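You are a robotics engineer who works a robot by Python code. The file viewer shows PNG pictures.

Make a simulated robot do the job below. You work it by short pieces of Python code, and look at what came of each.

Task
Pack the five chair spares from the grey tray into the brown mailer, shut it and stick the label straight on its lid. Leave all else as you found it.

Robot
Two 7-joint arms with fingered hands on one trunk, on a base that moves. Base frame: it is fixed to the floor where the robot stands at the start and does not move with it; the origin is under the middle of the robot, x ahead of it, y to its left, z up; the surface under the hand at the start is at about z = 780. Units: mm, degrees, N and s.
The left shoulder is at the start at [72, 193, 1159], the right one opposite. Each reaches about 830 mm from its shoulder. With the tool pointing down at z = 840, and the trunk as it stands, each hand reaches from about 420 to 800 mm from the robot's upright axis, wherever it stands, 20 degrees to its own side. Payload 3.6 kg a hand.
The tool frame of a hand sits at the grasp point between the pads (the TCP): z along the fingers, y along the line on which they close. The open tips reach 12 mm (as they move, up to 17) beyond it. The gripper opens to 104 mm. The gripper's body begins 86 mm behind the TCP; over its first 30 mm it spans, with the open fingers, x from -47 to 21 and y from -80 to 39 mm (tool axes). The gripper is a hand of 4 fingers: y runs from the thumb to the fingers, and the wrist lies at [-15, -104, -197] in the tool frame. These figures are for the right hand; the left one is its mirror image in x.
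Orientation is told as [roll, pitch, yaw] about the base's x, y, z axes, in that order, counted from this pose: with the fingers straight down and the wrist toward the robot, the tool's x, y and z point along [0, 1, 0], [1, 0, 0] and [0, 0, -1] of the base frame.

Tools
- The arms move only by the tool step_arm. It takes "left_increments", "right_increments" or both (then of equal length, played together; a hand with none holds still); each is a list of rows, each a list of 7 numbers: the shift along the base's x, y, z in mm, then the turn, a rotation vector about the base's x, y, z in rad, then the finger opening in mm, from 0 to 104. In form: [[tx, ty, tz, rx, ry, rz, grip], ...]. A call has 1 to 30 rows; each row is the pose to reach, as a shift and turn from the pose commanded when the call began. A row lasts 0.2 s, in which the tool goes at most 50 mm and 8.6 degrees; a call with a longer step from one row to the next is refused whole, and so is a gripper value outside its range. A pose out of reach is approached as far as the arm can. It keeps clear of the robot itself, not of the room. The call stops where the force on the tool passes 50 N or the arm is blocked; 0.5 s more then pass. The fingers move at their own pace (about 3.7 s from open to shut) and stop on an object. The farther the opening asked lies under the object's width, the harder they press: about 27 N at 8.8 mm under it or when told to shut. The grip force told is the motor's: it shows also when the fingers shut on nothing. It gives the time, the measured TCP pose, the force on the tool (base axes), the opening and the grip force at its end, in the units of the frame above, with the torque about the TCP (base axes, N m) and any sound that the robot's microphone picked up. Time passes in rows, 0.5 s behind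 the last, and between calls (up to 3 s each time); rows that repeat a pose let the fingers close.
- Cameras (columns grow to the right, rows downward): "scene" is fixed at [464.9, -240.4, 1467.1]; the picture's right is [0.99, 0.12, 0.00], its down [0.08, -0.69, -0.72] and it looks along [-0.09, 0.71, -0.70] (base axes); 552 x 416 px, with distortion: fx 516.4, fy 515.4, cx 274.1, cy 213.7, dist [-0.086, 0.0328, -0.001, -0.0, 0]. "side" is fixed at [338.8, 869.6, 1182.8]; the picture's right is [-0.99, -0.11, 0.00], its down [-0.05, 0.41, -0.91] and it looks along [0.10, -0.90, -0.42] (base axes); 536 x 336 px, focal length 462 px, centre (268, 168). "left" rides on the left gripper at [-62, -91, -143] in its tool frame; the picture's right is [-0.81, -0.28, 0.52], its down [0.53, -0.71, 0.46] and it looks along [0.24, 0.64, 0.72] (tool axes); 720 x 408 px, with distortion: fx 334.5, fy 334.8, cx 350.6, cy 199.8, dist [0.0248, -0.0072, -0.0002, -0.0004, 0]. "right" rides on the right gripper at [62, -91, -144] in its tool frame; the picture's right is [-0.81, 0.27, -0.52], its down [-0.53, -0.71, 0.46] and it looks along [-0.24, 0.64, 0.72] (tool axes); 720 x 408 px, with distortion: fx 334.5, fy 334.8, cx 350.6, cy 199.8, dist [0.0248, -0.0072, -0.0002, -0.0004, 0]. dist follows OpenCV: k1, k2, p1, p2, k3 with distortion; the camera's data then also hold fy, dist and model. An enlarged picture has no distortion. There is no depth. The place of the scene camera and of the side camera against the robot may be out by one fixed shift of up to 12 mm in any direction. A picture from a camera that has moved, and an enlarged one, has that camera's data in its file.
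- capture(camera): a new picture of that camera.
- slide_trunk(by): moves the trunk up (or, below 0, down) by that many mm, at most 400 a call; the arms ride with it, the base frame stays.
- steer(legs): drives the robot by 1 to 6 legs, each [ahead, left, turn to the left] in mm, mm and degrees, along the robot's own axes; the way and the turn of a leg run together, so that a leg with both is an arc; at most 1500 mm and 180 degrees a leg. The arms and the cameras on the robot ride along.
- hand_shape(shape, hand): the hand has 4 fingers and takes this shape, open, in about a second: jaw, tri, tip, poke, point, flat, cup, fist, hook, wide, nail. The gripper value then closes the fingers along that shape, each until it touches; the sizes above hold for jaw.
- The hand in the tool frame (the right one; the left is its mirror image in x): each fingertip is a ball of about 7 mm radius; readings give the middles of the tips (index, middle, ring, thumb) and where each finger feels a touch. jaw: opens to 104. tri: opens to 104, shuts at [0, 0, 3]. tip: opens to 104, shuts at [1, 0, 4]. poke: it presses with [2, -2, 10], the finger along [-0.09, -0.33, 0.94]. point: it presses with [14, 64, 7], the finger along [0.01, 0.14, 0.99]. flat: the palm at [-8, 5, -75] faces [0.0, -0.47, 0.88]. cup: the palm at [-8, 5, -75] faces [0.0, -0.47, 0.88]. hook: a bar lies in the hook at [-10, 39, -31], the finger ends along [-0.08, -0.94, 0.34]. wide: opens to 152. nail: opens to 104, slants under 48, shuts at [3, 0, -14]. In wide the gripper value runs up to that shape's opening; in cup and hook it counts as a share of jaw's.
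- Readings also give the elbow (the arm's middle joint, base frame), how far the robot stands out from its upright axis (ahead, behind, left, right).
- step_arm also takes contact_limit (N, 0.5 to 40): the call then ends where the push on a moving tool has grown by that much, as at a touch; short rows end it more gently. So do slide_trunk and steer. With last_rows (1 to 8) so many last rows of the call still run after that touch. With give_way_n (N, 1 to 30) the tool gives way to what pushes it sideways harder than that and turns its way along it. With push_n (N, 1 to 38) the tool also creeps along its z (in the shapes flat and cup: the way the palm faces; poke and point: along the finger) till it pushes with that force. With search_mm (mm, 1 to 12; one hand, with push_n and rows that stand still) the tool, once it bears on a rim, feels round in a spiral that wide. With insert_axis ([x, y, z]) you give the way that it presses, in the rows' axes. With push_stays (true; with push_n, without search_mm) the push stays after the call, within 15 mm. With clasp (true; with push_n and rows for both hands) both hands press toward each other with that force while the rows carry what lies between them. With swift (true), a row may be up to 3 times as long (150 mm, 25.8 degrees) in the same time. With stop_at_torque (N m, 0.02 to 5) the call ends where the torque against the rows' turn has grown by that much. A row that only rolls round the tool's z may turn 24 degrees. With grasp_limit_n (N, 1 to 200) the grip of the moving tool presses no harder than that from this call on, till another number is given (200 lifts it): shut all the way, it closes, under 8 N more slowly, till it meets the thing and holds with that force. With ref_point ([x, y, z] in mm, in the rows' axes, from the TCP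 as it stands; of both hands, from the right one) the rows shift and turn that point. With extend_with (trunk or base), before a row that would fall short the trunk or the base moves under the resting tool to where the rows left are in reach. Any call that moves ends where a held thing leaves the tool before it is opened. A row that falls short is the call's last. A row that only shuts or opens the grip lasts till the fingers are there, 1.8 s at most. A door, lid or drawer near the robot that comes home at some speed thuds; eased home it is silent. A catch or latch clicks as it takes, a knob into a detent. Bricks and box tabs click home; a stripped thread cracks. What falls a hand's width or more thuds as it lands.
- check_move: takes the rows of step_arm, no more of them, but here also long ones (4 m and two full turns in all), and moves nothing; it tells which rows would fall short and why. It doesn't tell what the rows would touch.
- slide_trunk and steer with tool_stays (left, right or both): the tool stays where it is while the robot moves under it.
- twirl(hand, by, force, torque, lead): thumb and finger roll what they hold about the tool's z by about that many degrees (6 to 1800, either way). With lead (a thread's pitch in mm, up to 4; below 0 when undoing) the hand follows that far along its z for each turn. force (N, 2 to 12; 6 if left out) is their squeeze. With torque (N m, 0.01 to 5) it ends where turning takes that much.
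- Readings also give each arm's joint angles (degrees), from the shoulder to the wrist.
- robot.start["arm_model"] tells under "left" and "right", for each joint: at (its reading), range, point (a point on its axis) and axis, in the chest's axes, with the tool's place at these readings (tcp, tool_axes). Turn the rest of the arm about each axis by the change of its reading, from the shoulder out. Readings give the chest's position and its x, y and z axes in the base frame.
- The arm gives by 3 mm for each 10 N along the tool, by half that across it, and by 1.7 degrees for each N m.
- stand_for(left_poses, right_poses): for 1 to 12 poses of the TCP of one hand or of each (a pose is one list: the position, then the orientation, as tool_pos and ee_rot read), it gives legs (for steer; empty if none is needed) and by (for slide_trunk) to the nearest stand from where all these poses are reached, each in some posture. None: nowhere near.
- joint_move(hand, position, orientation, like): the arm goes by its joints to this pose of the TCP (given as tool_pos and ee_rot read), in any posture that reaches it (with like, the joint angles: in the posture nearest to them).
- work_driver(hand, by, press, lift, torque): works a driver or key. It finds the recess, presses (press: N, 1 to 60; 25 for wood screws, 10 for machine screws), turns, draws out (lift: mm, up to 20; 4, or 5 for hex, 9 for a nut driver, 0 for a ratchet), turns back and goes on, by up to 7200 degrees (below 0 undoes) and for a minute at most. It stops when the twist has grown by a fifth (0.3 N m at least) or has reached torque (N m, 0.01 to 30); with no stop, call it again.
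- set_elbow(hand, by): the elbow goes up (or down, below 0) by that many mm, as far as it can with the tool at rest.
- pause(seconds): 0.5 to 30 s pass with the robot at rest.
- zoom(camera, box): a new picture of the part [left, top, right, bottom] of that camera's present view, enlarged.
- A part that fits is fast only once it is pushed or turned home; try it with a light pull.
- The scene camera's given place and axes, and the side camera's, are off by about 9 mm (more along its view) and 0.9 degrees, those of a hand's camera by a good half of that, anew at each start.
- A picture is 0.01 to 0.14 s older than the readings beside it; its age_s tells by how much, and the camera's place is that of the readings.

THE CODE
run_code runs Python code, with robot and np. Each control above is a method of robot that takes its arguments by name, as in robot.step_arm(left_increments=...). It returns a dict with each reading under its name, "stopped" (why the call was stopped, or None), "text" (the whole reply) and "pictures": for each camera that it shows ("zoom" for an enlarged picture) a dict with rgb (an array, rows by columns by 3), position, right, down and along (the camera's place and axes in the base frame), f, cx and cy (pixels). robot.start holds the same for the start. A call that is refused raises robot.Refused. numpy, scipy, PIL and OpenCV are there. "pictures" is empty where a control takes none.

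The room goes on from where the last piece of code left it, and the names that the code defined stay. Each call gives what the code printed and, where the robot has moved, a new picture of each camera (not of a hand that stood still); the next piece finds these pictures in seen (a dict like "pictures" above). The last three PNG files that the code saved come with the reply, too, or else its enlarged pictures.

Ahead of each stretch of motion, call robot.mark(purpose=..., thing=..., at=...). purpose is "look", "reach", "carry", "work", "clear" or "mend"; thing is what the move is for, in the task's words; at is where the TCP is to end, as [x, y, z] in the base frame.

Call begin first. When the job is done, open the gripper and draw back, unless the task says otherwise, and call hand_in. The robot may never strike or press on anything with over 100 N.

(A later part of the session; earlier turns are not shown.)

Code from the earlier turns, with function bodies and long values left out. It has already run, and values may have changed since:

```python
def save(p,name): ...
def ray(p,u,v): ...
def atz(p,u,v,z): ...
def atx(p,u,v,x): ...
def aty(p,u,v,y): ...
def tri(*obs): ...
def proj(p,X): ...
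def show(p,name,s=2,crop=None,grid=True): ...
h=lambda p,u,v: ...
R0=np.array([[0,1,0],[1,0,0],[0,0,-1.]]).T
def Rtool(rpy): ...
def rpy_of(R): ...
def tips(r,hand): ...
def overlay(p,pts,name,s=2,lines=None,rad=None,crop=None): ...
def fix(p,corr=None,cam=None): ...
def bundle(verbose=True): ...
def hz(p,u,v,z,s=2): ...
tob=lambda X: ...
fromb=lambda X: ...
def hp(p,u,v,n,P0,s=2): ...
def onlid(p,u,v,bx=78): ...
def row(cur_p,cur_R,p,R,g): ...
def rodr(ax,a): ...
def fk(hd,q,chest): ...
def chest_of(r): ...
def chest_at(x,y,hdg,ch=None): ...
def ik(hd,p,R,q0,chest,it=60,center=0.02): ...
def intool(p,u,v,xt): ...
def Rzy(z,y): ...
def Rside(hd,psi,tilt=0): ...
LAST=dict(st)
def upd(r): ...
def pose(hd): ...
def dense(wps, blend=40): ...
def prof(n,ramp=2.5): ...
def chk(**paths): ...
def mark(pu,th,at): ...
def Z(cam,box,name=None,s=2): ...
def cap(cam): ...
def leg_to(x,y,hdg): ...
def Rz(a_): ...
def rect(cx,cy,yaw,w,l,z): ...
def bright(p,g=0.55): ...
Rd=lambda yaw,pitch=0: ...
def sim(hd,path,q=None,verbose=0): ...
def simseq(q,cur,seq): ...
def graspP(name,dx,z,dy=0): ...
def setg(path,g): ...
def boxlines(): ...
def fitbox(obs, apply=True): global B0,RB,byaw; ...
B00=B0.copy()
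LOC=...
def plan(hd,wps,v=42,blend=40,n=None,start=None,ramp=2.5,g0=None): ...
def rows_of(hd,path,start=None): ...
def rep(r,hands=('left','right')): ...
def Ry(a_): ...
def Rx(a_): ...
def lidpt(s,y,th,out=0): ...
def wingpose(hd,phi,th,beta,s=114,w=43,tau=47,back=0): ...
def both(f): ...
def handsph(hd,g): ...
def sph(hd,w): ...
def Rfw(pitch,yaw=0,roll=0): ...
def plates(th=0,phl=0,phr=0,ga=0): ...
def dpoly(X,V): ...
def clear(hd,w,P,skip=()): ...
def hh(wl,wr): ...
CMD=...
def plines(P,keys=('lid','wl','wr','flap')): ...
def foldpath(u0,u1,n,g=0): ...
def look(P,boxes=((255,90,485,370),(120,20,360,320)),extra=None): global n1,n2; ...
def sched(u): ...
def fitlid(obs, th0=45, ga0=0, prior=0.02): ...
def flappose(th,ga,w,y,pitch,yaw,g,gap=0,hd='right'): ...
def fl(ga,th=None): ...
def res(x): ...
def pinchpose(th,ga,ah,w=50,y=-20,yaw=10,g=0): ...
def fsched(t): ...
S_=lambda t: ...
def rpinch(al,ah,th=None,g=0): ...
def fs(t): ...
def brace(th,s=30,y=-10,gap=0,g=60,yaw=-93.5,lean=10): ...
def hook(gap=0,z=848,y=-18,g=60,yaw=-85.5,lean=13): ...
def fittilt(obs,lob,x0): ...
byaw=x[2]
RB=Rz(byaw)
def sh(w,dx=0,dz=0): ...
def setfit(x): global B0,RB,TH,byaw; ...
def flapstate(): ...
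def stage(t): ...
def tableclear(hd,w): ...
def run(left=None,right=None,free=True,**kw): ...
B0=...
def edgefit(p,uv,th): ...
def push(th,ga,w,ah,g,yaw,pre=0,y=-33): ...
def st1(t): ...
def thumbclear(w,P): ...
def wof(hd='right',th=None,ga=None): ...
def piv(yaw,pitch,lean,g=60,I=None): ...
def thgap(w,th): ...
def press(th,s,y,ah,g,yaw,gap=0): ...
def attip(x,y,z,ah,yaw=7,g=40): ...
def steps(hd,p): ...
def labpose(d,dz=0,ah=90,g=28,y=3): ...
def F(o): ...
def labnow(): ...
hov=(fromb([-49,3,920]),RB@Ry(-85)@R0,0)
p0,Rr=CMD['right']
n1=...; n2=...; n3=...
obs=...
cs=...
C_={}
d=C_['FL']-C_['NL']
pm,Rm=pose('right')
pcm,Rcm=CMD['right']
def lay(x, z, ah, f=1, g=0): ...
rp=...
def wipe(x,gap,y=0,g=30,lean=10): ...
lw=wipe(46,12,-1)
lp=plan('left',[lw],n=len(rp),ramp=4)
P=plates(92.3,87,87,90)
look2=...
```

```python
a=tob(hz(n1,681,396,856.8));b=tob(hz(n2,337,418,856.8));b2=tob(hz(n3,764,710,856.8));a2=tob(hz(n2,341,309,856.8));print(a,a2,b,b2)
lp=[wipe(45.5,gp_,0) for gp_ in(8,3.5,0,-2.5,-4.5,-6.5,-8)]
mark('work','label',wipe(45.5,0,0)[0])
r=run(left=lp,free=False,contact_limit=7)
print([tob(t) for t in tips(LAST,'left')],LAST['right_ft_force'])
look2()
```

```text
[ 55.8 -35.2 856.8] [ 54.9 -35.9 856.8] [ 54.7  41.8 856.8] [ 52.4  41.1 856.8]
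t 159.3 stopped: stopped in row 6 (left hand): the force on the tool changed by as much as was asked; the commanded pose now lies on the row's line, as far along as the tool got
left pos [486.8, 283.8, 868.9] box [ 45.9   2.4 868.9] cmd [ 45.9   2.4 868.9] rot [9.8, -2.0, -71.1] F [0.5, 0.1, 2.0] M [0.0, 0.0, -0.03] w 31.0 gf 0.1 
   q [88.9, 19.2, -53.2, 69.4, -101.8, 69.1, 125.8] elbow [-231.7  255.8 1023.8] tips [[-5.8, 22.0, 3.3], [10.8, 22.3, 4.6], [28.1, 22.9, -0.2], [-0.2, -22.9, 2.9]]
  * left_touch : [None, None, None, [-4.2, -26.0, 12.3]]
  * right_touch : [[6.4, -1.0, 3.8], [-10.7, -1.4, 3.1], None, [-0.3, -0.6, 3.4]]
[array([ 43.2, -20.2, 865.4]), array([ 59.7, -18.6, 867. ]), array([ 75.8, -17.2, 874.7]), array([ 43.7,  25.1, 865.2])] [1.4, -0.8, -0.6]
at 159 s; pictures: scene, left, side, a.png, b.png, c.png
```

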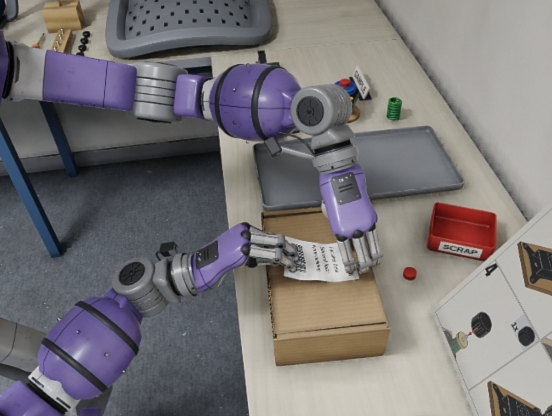

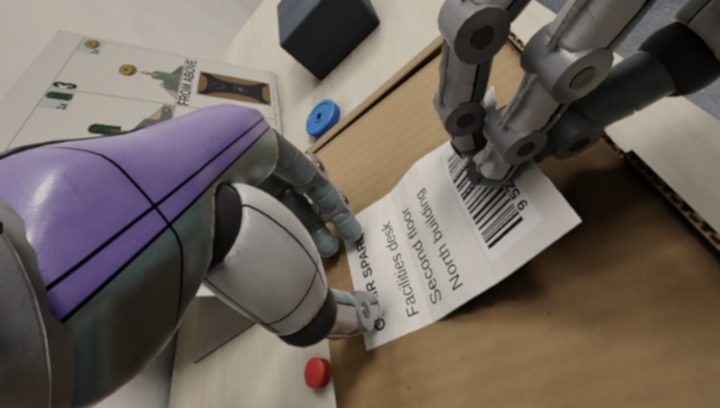

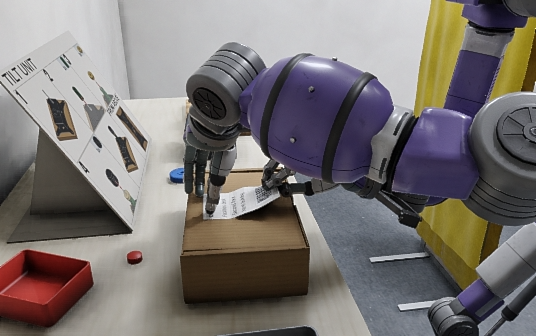

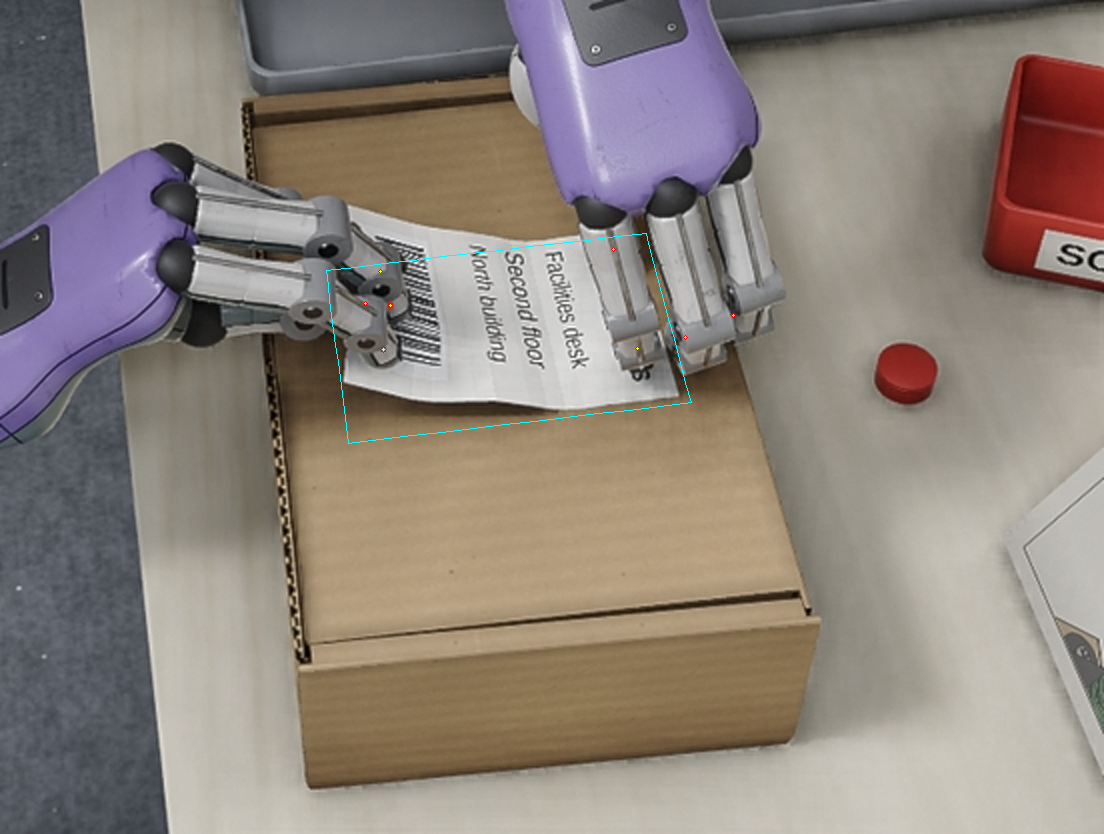

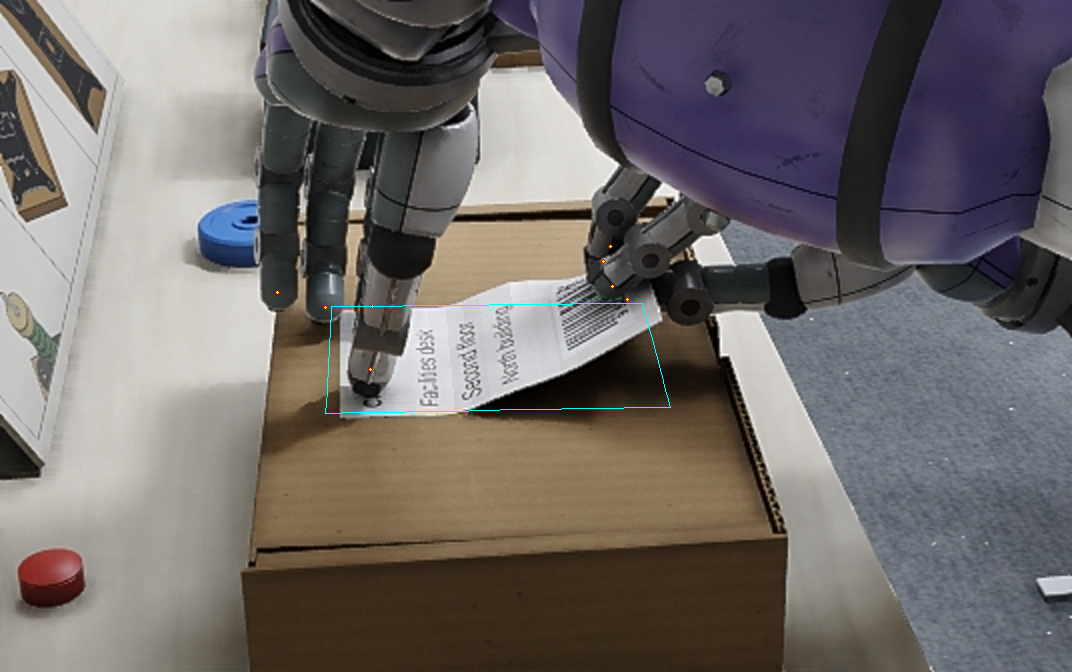

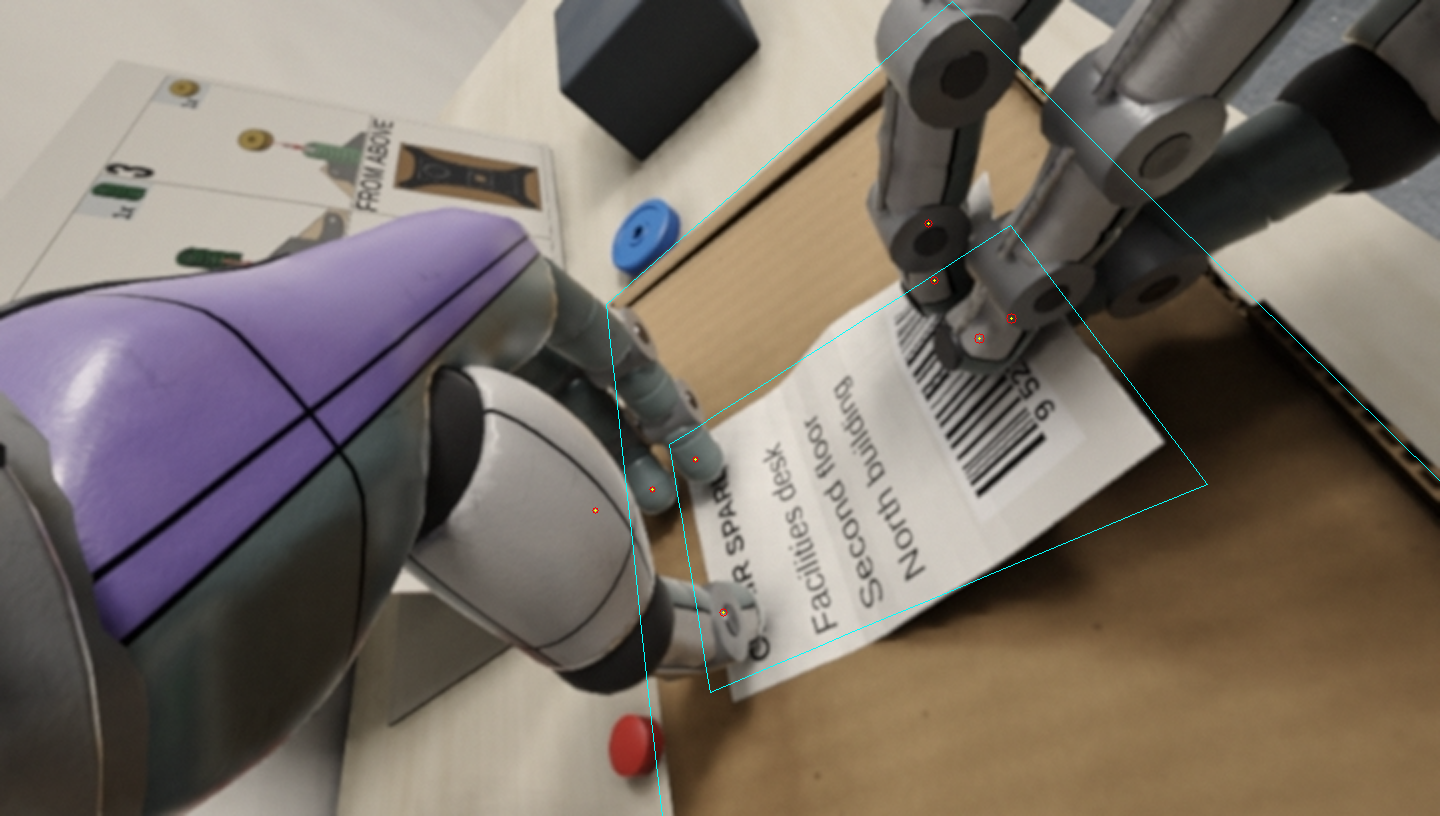

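```python
def wallpose(gap,z=836,y=0,ah=62,g=14,yaw=5):
    R=Ry(-ah)@R0@Ry(yaw);S=handsph('right',g);Xs=S[:,:3]@R.T
    p=np.array([-100,y,z])-Xs[9];p[0]+=(-80-gap)-((p+Xs[:36])[:,0]+S[:36,3]).max()
    return fromb(p),RB@R,g
ws=wallpose(1.5);print(tob(ws[0]))
p0,Rr=CMD['right']
rp=[(p0,Rr,14)]
out=plan('right',[(fromb([-110,8,887]),Rr,14),(ws[0]+RB@np.array([-9,0,0]),ws[1],14),ws],n=11,blend=26,g0=14,ramp=3)
rp+=out
for w in rp: print(tob(w[0]),clear('right',w,P,skip=('table',))[0],tableclear('right',w))
print(hh(wipe(-52,0),ws),steps('right',rp))
if chk(right=rp):
    mark('clear','label',ws[0])
    r=run(right=rp)
    print([tob(t) for t in tips(LAST,'right')],LAST['left_ft_force'])
    look2()
```

```text
[-99.7  10.6 826.5]
[-44.3   2.2 883.8] (0.1, 'front', 't4') (74.7, 't6')
[-47.2   2.4 883.9] (0.0, 'front', 't3') (74.9, 't6')
[-55.6   3.2 884.3] (1.4, 'front', 't3') (75.3, 't6')
[-69.6   4.4 885. ] (3.0, 'front', 't1') (76.0, 't6')
[-86.4   5.9 885.8] (8.3, 'front', 't0') (77.2, 't5')
[-99.7   7.3 882.9] (17.1, 'front', 't0') (75.2, 't4')
[-107.4    8.3  874.2] (22.5, 'front', 't0') (67.2, 't3')
[-109.4    9.2  859.8] (17.0, 'front', 'm0') (53.7, 't3')
[-109.     9.9  842.9] (11.3, 'front', 'm0') (37.7, 't2')
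[-108.5   10.5  829. ] (10.4, 'front', 'm0') (24.4, 't2')
[-102.5   10.6  826.5] (4.3, 'front', 'm0') (21.7, 't3')
[-99.7  10.6 826.5] (1.5, 'front', 'm0') (21.7, 't3')
(27, 'i0', 'r2') (np.float64(16.9), np.float64(2.0))
{'right': 12} ['every row is in reach']
t 163.8 stopped: stopped in row 11 (right hand): the force on the tool passed its limit at 53 N (the readings are from after the stop); the commanded pose is now the measured one
right pos [334.5, 253.5, 871.1] box [-109.4    6.2  871.1] cmd [-109.4    6.2  871.1] rot [7.2, -63.3, 10.4] F [3.5, -2.7, 22.3] M [-0.11, 0.36, 0.06] w 12.0 gf 0.1 
   q [22.1, 10.1, -50.3, 111.3, -94.7, -49.3, 89.9] elbow [-500.8 -256.3  847.1] tips [[5.2, 11.8, 3.7], [-10.3, 11.9, 3.8], [-27.3, 12.1, 0.3], [1.8, -12.5, 1.6]]
  * right_touch : [None, None, None, [1.7, -28.5, -14.4]]
  * stops so far : 1, the hardest at 53 N
[array([-101.2,   11.5,  880.3]), array([-99.9,  -4. , 879.5]), array([-101.7,  -21.2,  880.2]), array([-113.7,    8.3,  859.3])] [0.0, 0.6, 0.2]
at 164 s; hardest force stop 53 N; pictures: scene, right, side, a.png, b.png, c.png
```

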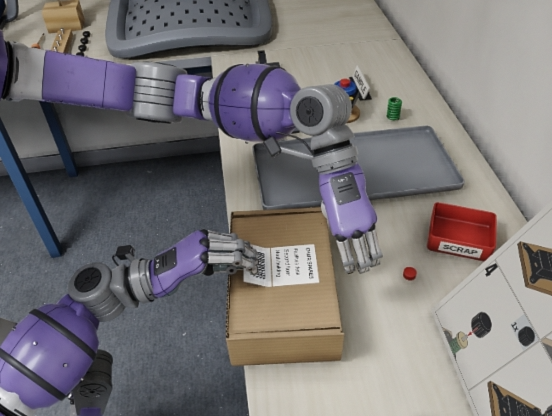

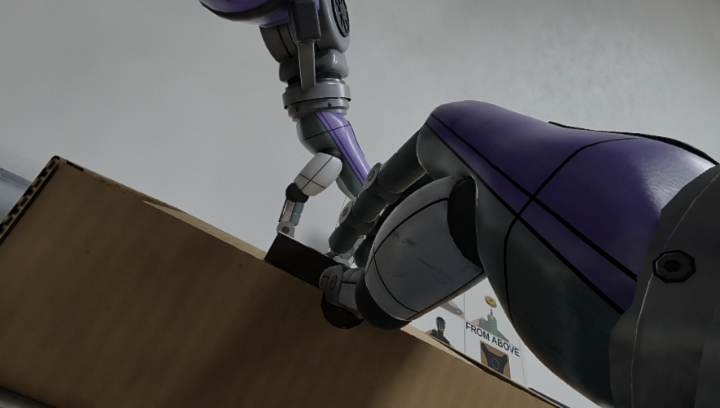

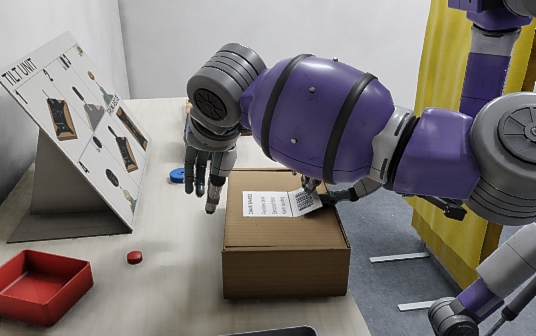

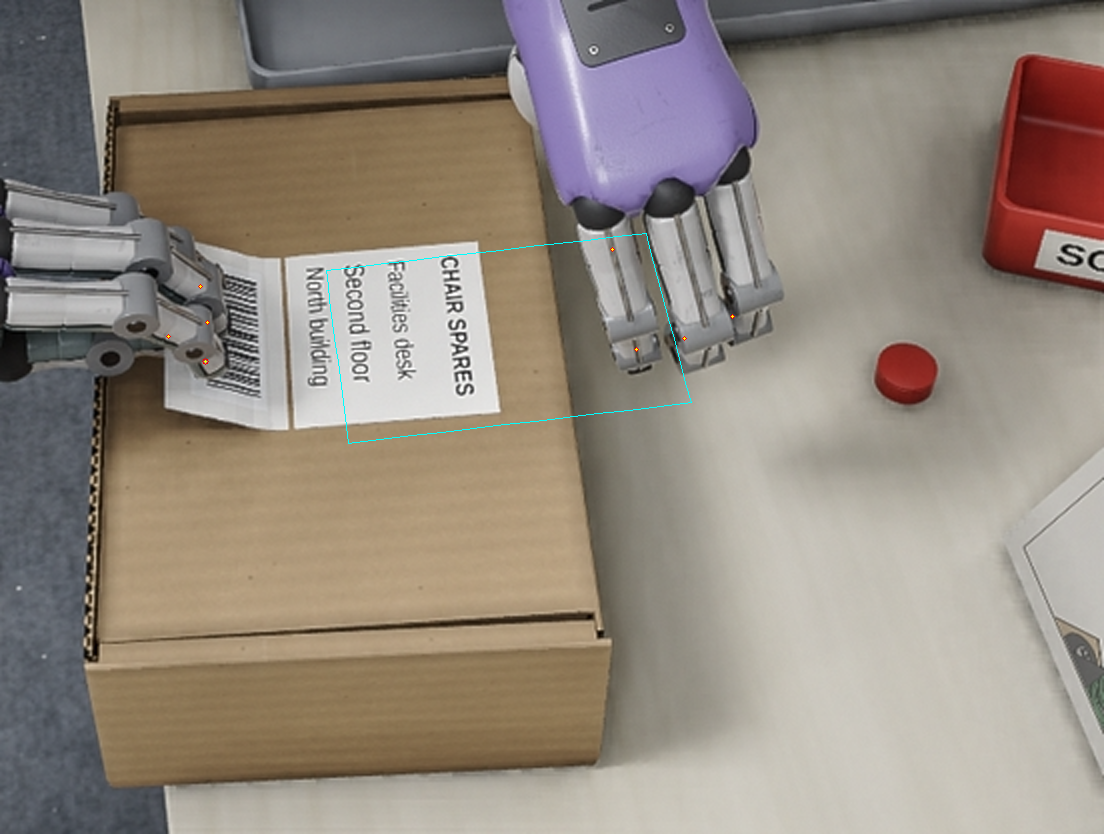

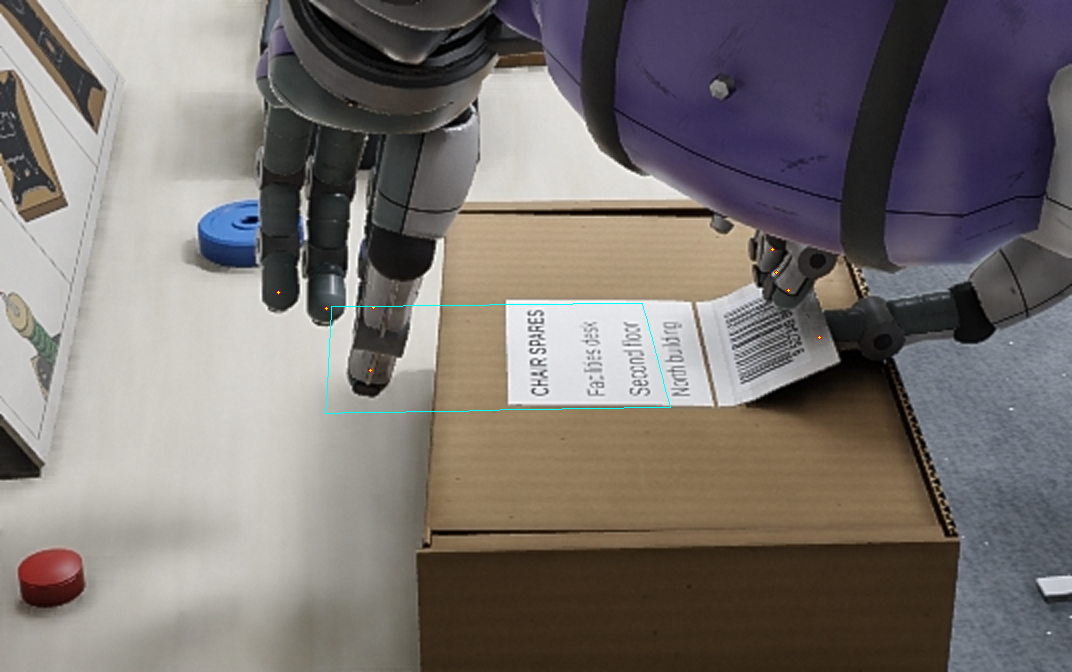

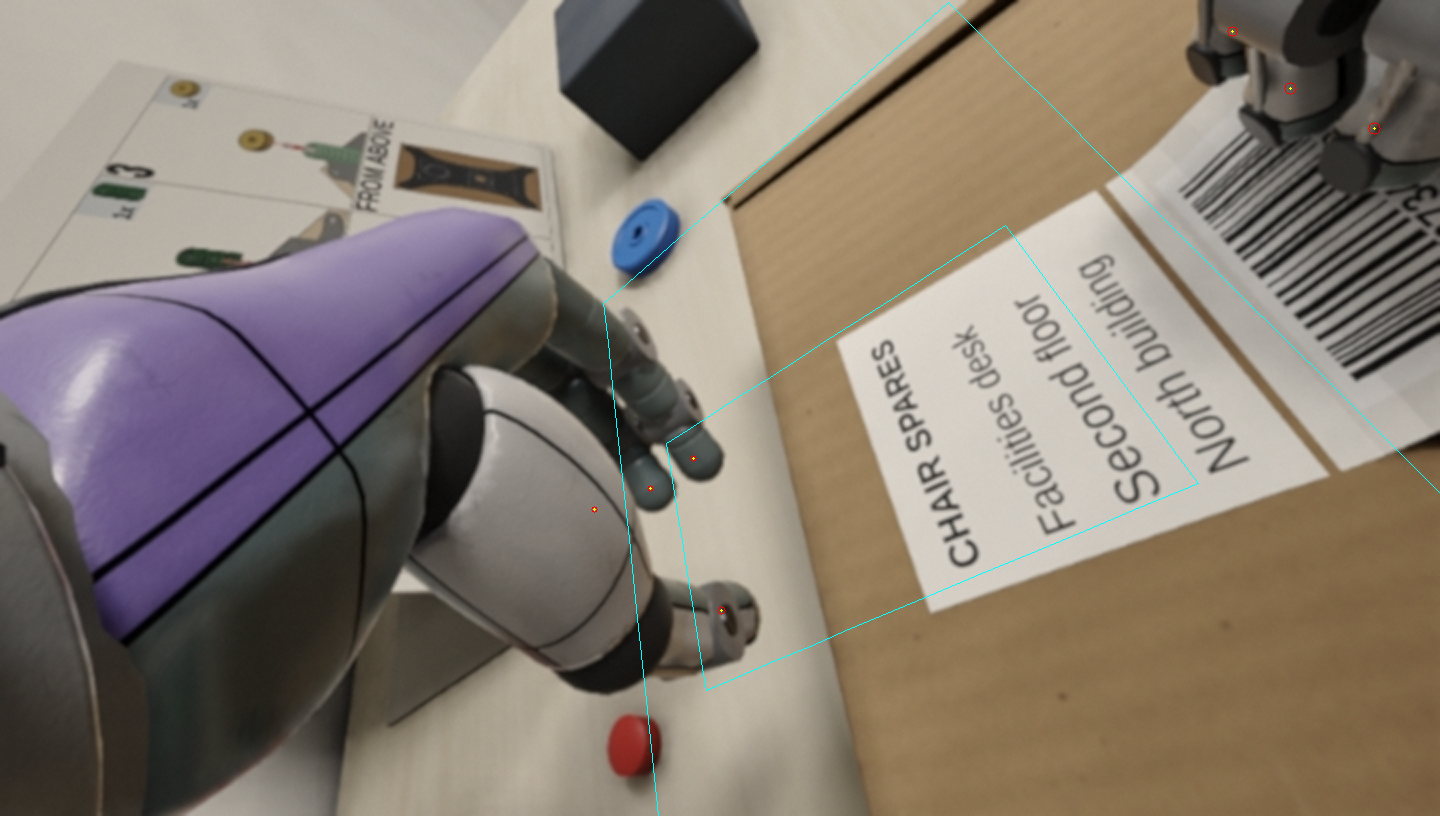

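```python
print(r['text'])
obs=[(LOC['FRt'],h(n1,85,662)),(LOC['FRb'],h(n1,108,785)),(LOC['BRb'],h(n1,600,765)),(LOC['BRt'],h(n1,611,639)),(LOC['FLt'],h(n1,108,97)),
     (LOC['FLt'],h(n2,959,541)),(LOC['BLt'],h(n2,417,551))]
Bprev=B0.copy();yprev=byaw
fitbox(obs);print('moved',(B0-Bprev)@RB,'from start',(B0-B00)@RB,B00)
for hd in('left','right'): print(hd,tob(pose(hd)[0]),[tob(t) for t in tips(LAST,hd)])
k1=Z('scene',(235,235,325,300),'a.png');k2=Z('side',(275,170,355,225),'b.png');k3=Z('right',(240,210,400,330));bright(k3,'c.png') if 0 else None
```

```text
t: 163.8
left_tool_pos: [486.5, 283.8, 868.5]
left_ee_rot: [9.9, -2.1, -71.1]
left_ft_force: [0.0, 0.6, 0.2]
left_moment: [-0.03, 0.02, -0.02]
left_gripper_width: 30.9
left_grasp_force: 0.0
left_shape: jaw
left_fingertips: [[-5.8, 22.0, 3.3], [10.8, 22.3, 4.6], [28.1, 22.9, -0.2], [-0.2, -22.9, 2.9]]
left_joint angles: [88.8, 19.2, -53.2, 69.3, -101.7, 69.0, 125.5]
left_elbow: [160.5, 470.3, 1023.8]
right_tool_pos: [334.5, 253.5, 871.1]
right_ee_rot: [7.2, -63.3, 10.4]
right_ft_force: [3.5, -2.7, 22.3]
right_moment: [-0.11, 0.36, 0.06]
right_gripper_width: 12.0
right_grasp_force: 0.1
right_shape: jaw
right_fingertips: [[5.2, 11.8, 3.7], [-10.3, 11.9, 3.8], [-27.3, 12.1, 0.3], [1.8, -12.5, 1.6]]
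right_touch: [-, -, -, [1.7, -28.5, -14.4]]
right_joint angles: [22.1, 10.1, -50.3, 111.3, -94.7, -49.3, 89.9]
right_elbow: [10.0, -88.2, 847.1]
right joints allow a turn about the tool's z of: [30.0, -270.0]
trunk travel left (down, up): [-392.0, 144.0]
robot x, y, heading: [-100.6, 113.8, 15.0]
stands out: [650.0, 261.0, 352.0, 294.0]
chest position: [-47.8, 129.0, 1167.8]
chest axes: [[0.8459, 0.2271, -0.4825], [-0.2591, 0.9658, 0.0004], [0.4661, 0.1247, 0.8759]]
stops so far: 1, the hardest at 53 N
stopped in row 11 (right hand): the force on the tool passed its limit at 53 N (the readings are from after the stop); the commanded pose is now the measured one
box [385.8 262.1   9.3] res [ 1.   0.2  0.6  0.4 -1.9  0.2  0.4  1.3  0.6 -0.6 -0.1  0.1  0.8  2. ]
moved [-57.6  -0.    0. ] from start [-74.6  -2.3   0. ] [459.  276.4   0. ]
left [102.9   5.1 868.5] [array([101.5, -17.6, 865.1]), array([117.9, -15.1, 866.6]), array([134. , -12.7, 874.4]), array([ 99.4,  27.6, 864.8])]
right [-52.   -0.1 871.1] [array([-44.1,   5.6, 880.3]), array([-41.9,  -9.7, 879.5]), array([-42.7, -27. , 880.2]), array([-56.4,   1.8, 859.3])]
at 164 s; pictures: a.png, b.png
```

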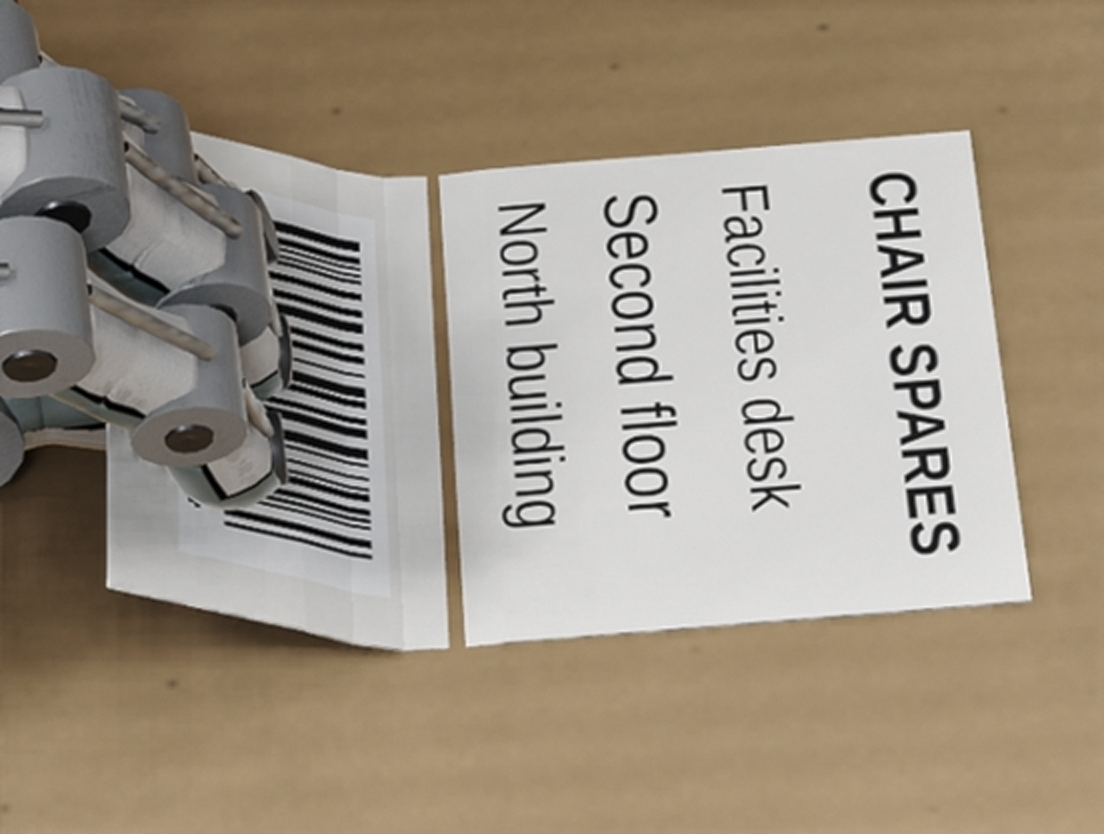

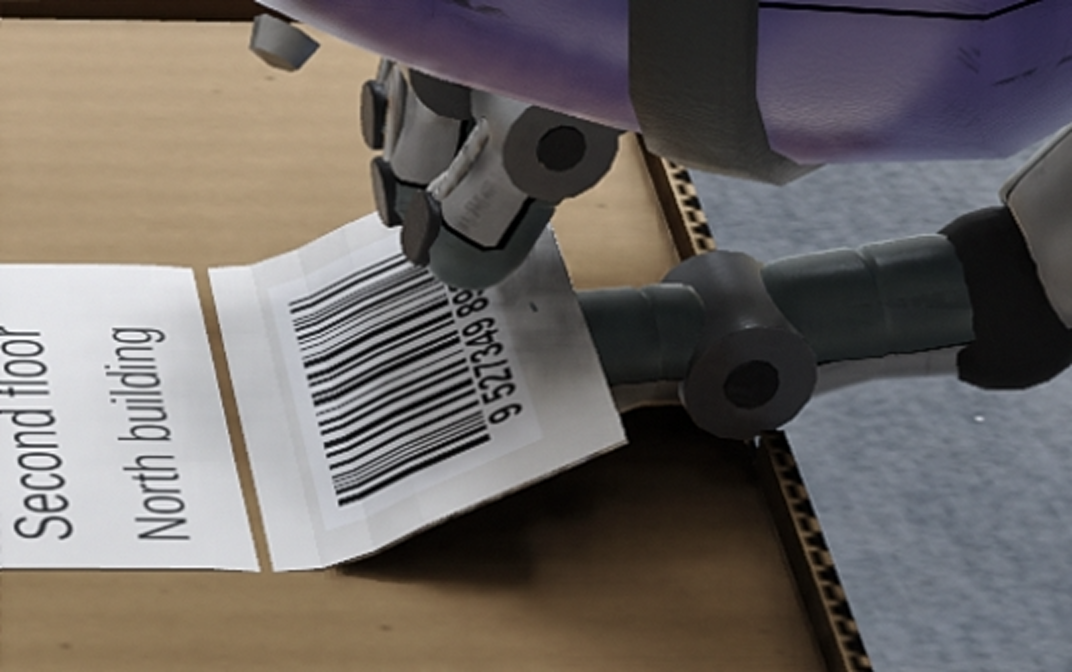

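```python
r=robot.pause(seconds=0.5);upd(r);rep(r,['right'])
print([l for l in r['text'].split('\n') if 'mean' in l or 'touch' in l])
k3=Z('right',(240,210,400,330));show(bright(k3,0.45),'c.png')
k2=Z('side',(275,170,355,225),'b.png')
for nm,o in {'FL':(969,130),'FR':(1031,600),'gapR':(467,646),'gapL':(439,176),'freeR':(448,649),'freeL':(427,177)}.items():
    X=tob(hz(k1,*o,855));z=857.5-(78.5-X[0])*0.042;print(nm,tob(hz(k1,*o,z)))
```

```text
t 164.3 stopped: None
right pos [336.3, 253.7, 873.5] box [-50.2  -0.2 873.5] cmd [-52.   -0.1 871.1] rot [7.1, -63.4, 10.4] F [4.4, -3.9, 20.5] M [-0.15, 0.36, 0.07] w 13.9 gf 0.0 
   q [22.2, 9.9, -50.2, 111.6, -94.5, -49.2, 89.5] elbow [-428.4 -286.   849.5] tips [[5.2, 11.8, 3.7], [-10.3, 11.9, 3.8], [-27.3, 12.1, 0.3], [1.6, -13.5, 2.2]]
  * left_mean force : [-0.48, 0.11, -0.23]
  * right_mean force : [4.59, -3.21, 21.32]
  * right_touch : [None, None, None, [1.6, -30.5, -14.3]]
  * stops so far : 1, the hardest at 53 N
['left_mean force: [-0.48, 0.11, -0.23]', 'right_mean force: [4.59, -3.21, 21.32]', 'right_touch: [-, -, -, [1.6, -30.5, -14.3]]']
FL [ 53.7  41.3 856.5]
FR [ 54.5 -35.2 856.5]
gapR [-14.  -36.1 853.6]
gapL [-15.3  40.  853.6]
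freeR [-16.3 -36.4 853.5]
freeL [-16.8  39.9 853.5]
at 164 s; pictures: scene, side, c.png, b.png
```

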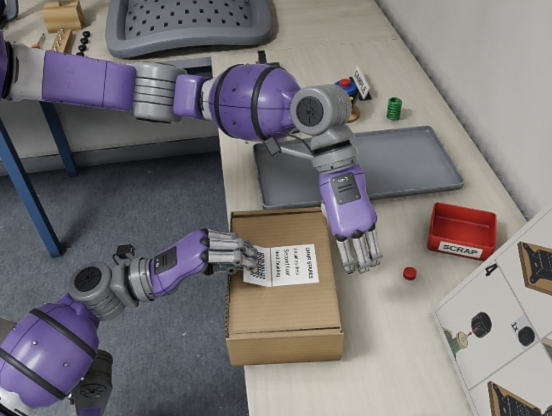

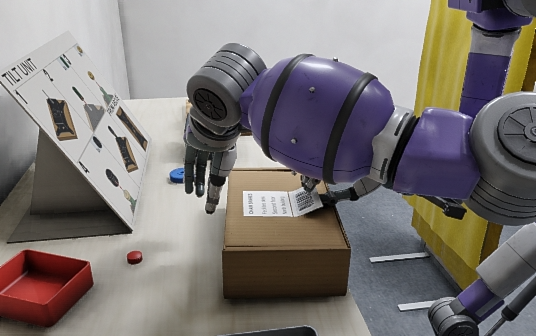

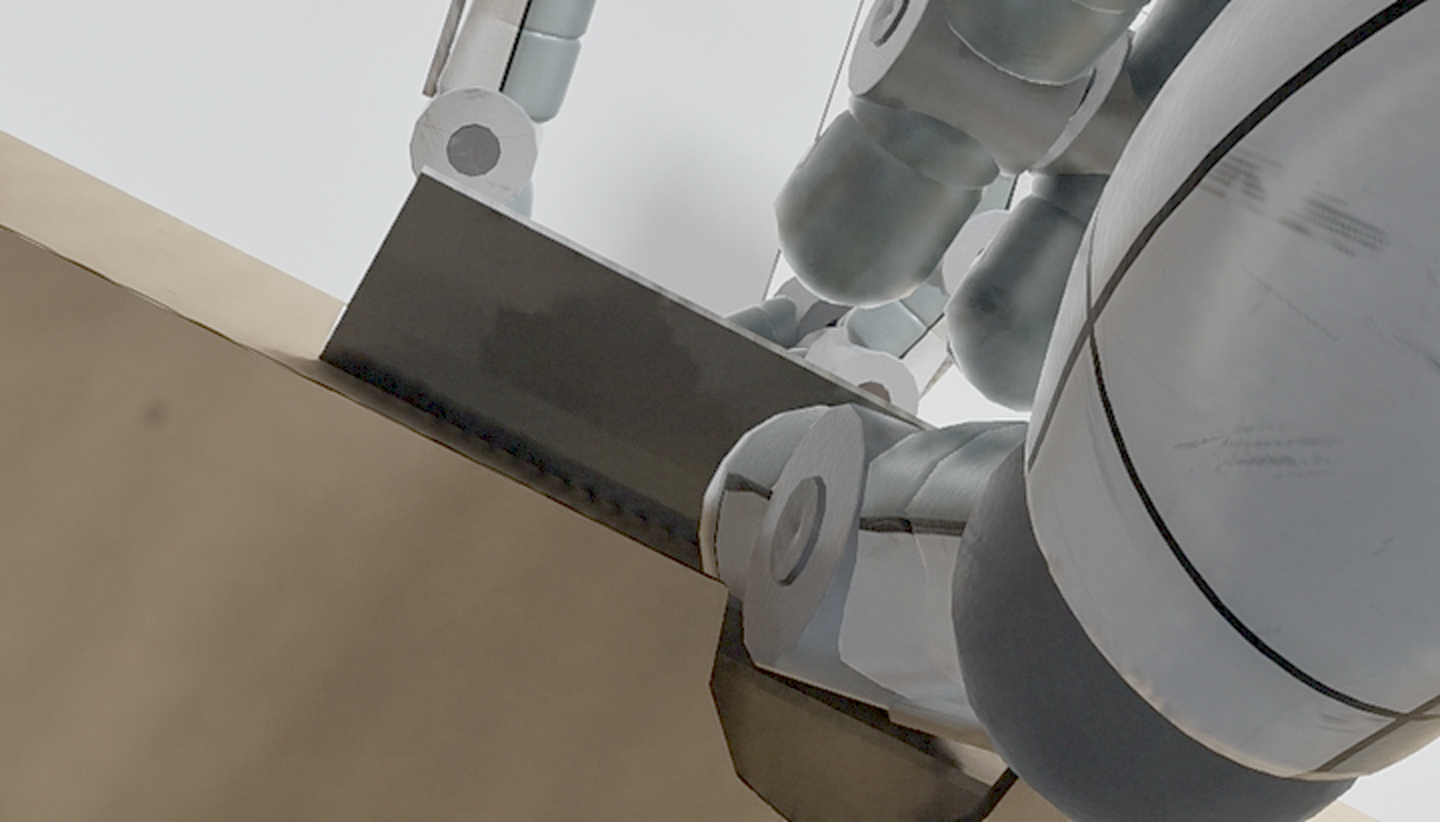

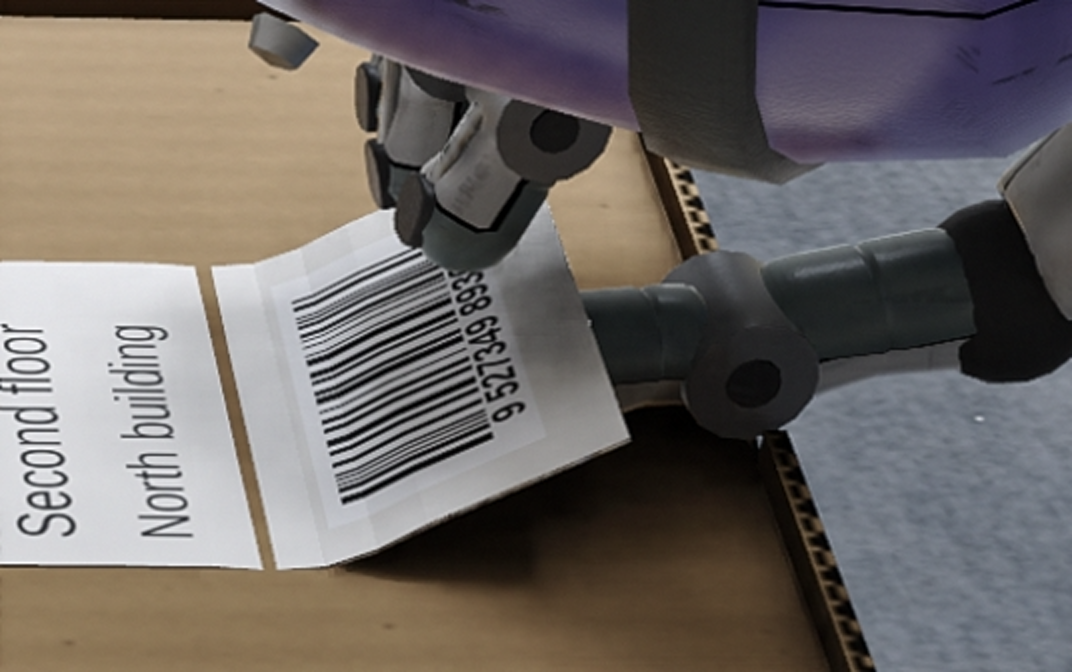

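```python
p0,Rr=CMD['right']
lw=wipe(10,10,2)
p1,Rl=CMD['left']
lp=plan('left',[(p1+RB@np.array([-12,0,20]),Rl,30),(lw[0]+RB@np.array([20,0,10]),lw[1],30),lw],n=7,blend=15)
rp=[(p0+RB@np.array([4,0,7])*s,Rr,14) for s in prof(7,2)]
print([tob(w[0]) for w in lp],min(hh(a,b) for a,b in zip(lp,rp)))
def look3():
    global k1,k2,k3
    k1=Z('scene',(235,235,325,300),'a.png');k2=Z('side',(275,170,355,225),'b.png');k3=cap('left');show(k3,'c.png')
if chk(left=lp,right=rp):
    mark('mend','label',lw[0])
    r=run(left=lp,right=rp,free=False)
    print([tob(t) for t in tips(LAST,'right')])
    look3()
```

```text
[array([100.8,   5.1, 872.9]), array([ 93.2,   5. , 883.8]), array([ 73. ,   4.3, 888.1]), array([ 50. ,   3.4, 887.2]), array([ 27.5,   2.7, 884.1]), array([ 15. ,   2.6, 878.4]), array([ 10.9,   2.6, 876.4])] (28, 'i4', 'r0')
{'left': 7, 'right': 7} ['every row is in reach']
t 168.2 stopped: None
left pos [395.5, 265.8, 876.2] box [ 10.2   2.1 876.2] cmd [ 10.9   2.6 876.4] rot [10.0, -2.4, -73.8] F [0.3, 0.0, -0.4] M [-0.04, -0.03, 0.0] w 30.9 gf 0.1 
   q [80.8, 30.7, -53.1, 97.3, -104.1, 69.9, 138.7] elbow [-234.2  293.3  998.1] tips [[-5.8, 22.0, 3.3], [10.8, 22.3, 4.6], [28.1, 22.9, -0.2], [-0.2, -22.9, 2.9]]
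right pos [337.0, 255.3, 874.4] box [-49.2   1.2 874.4] cmd [-48.   -0.1 878.1] rot [6.2, -63.3, 10.9] F [-3.9, -3.2, 9.3] M [-0.07, 0.14, 0.05] w 14.0 gf 0.0 
   q [22.2, 9.7, -49.8, 111.8, -93.8, -48.8, 88.4] elbow [-426.  -281.7  844.6] tips [[6.1, 14.0, 3.6], [-10.9, 13.9, 3.8], [-26.6, 13.7, -0.3], [1.2, -15.0, 2.4]]
  * right_touch : [None, None, None, [3.9, -22.6, 5.8]]
  * stops so far : 1, the hardest at 53 N
[array([-40.5,   7.9, 885.6]), array([-38.3,  -8.9, 884.6]), array([-40. , -25. , 885.5]), array([-54. ,   2.6, 860. ])]
at 168 s; pictures: scene, left, side, a.png, b.png, c.png
```

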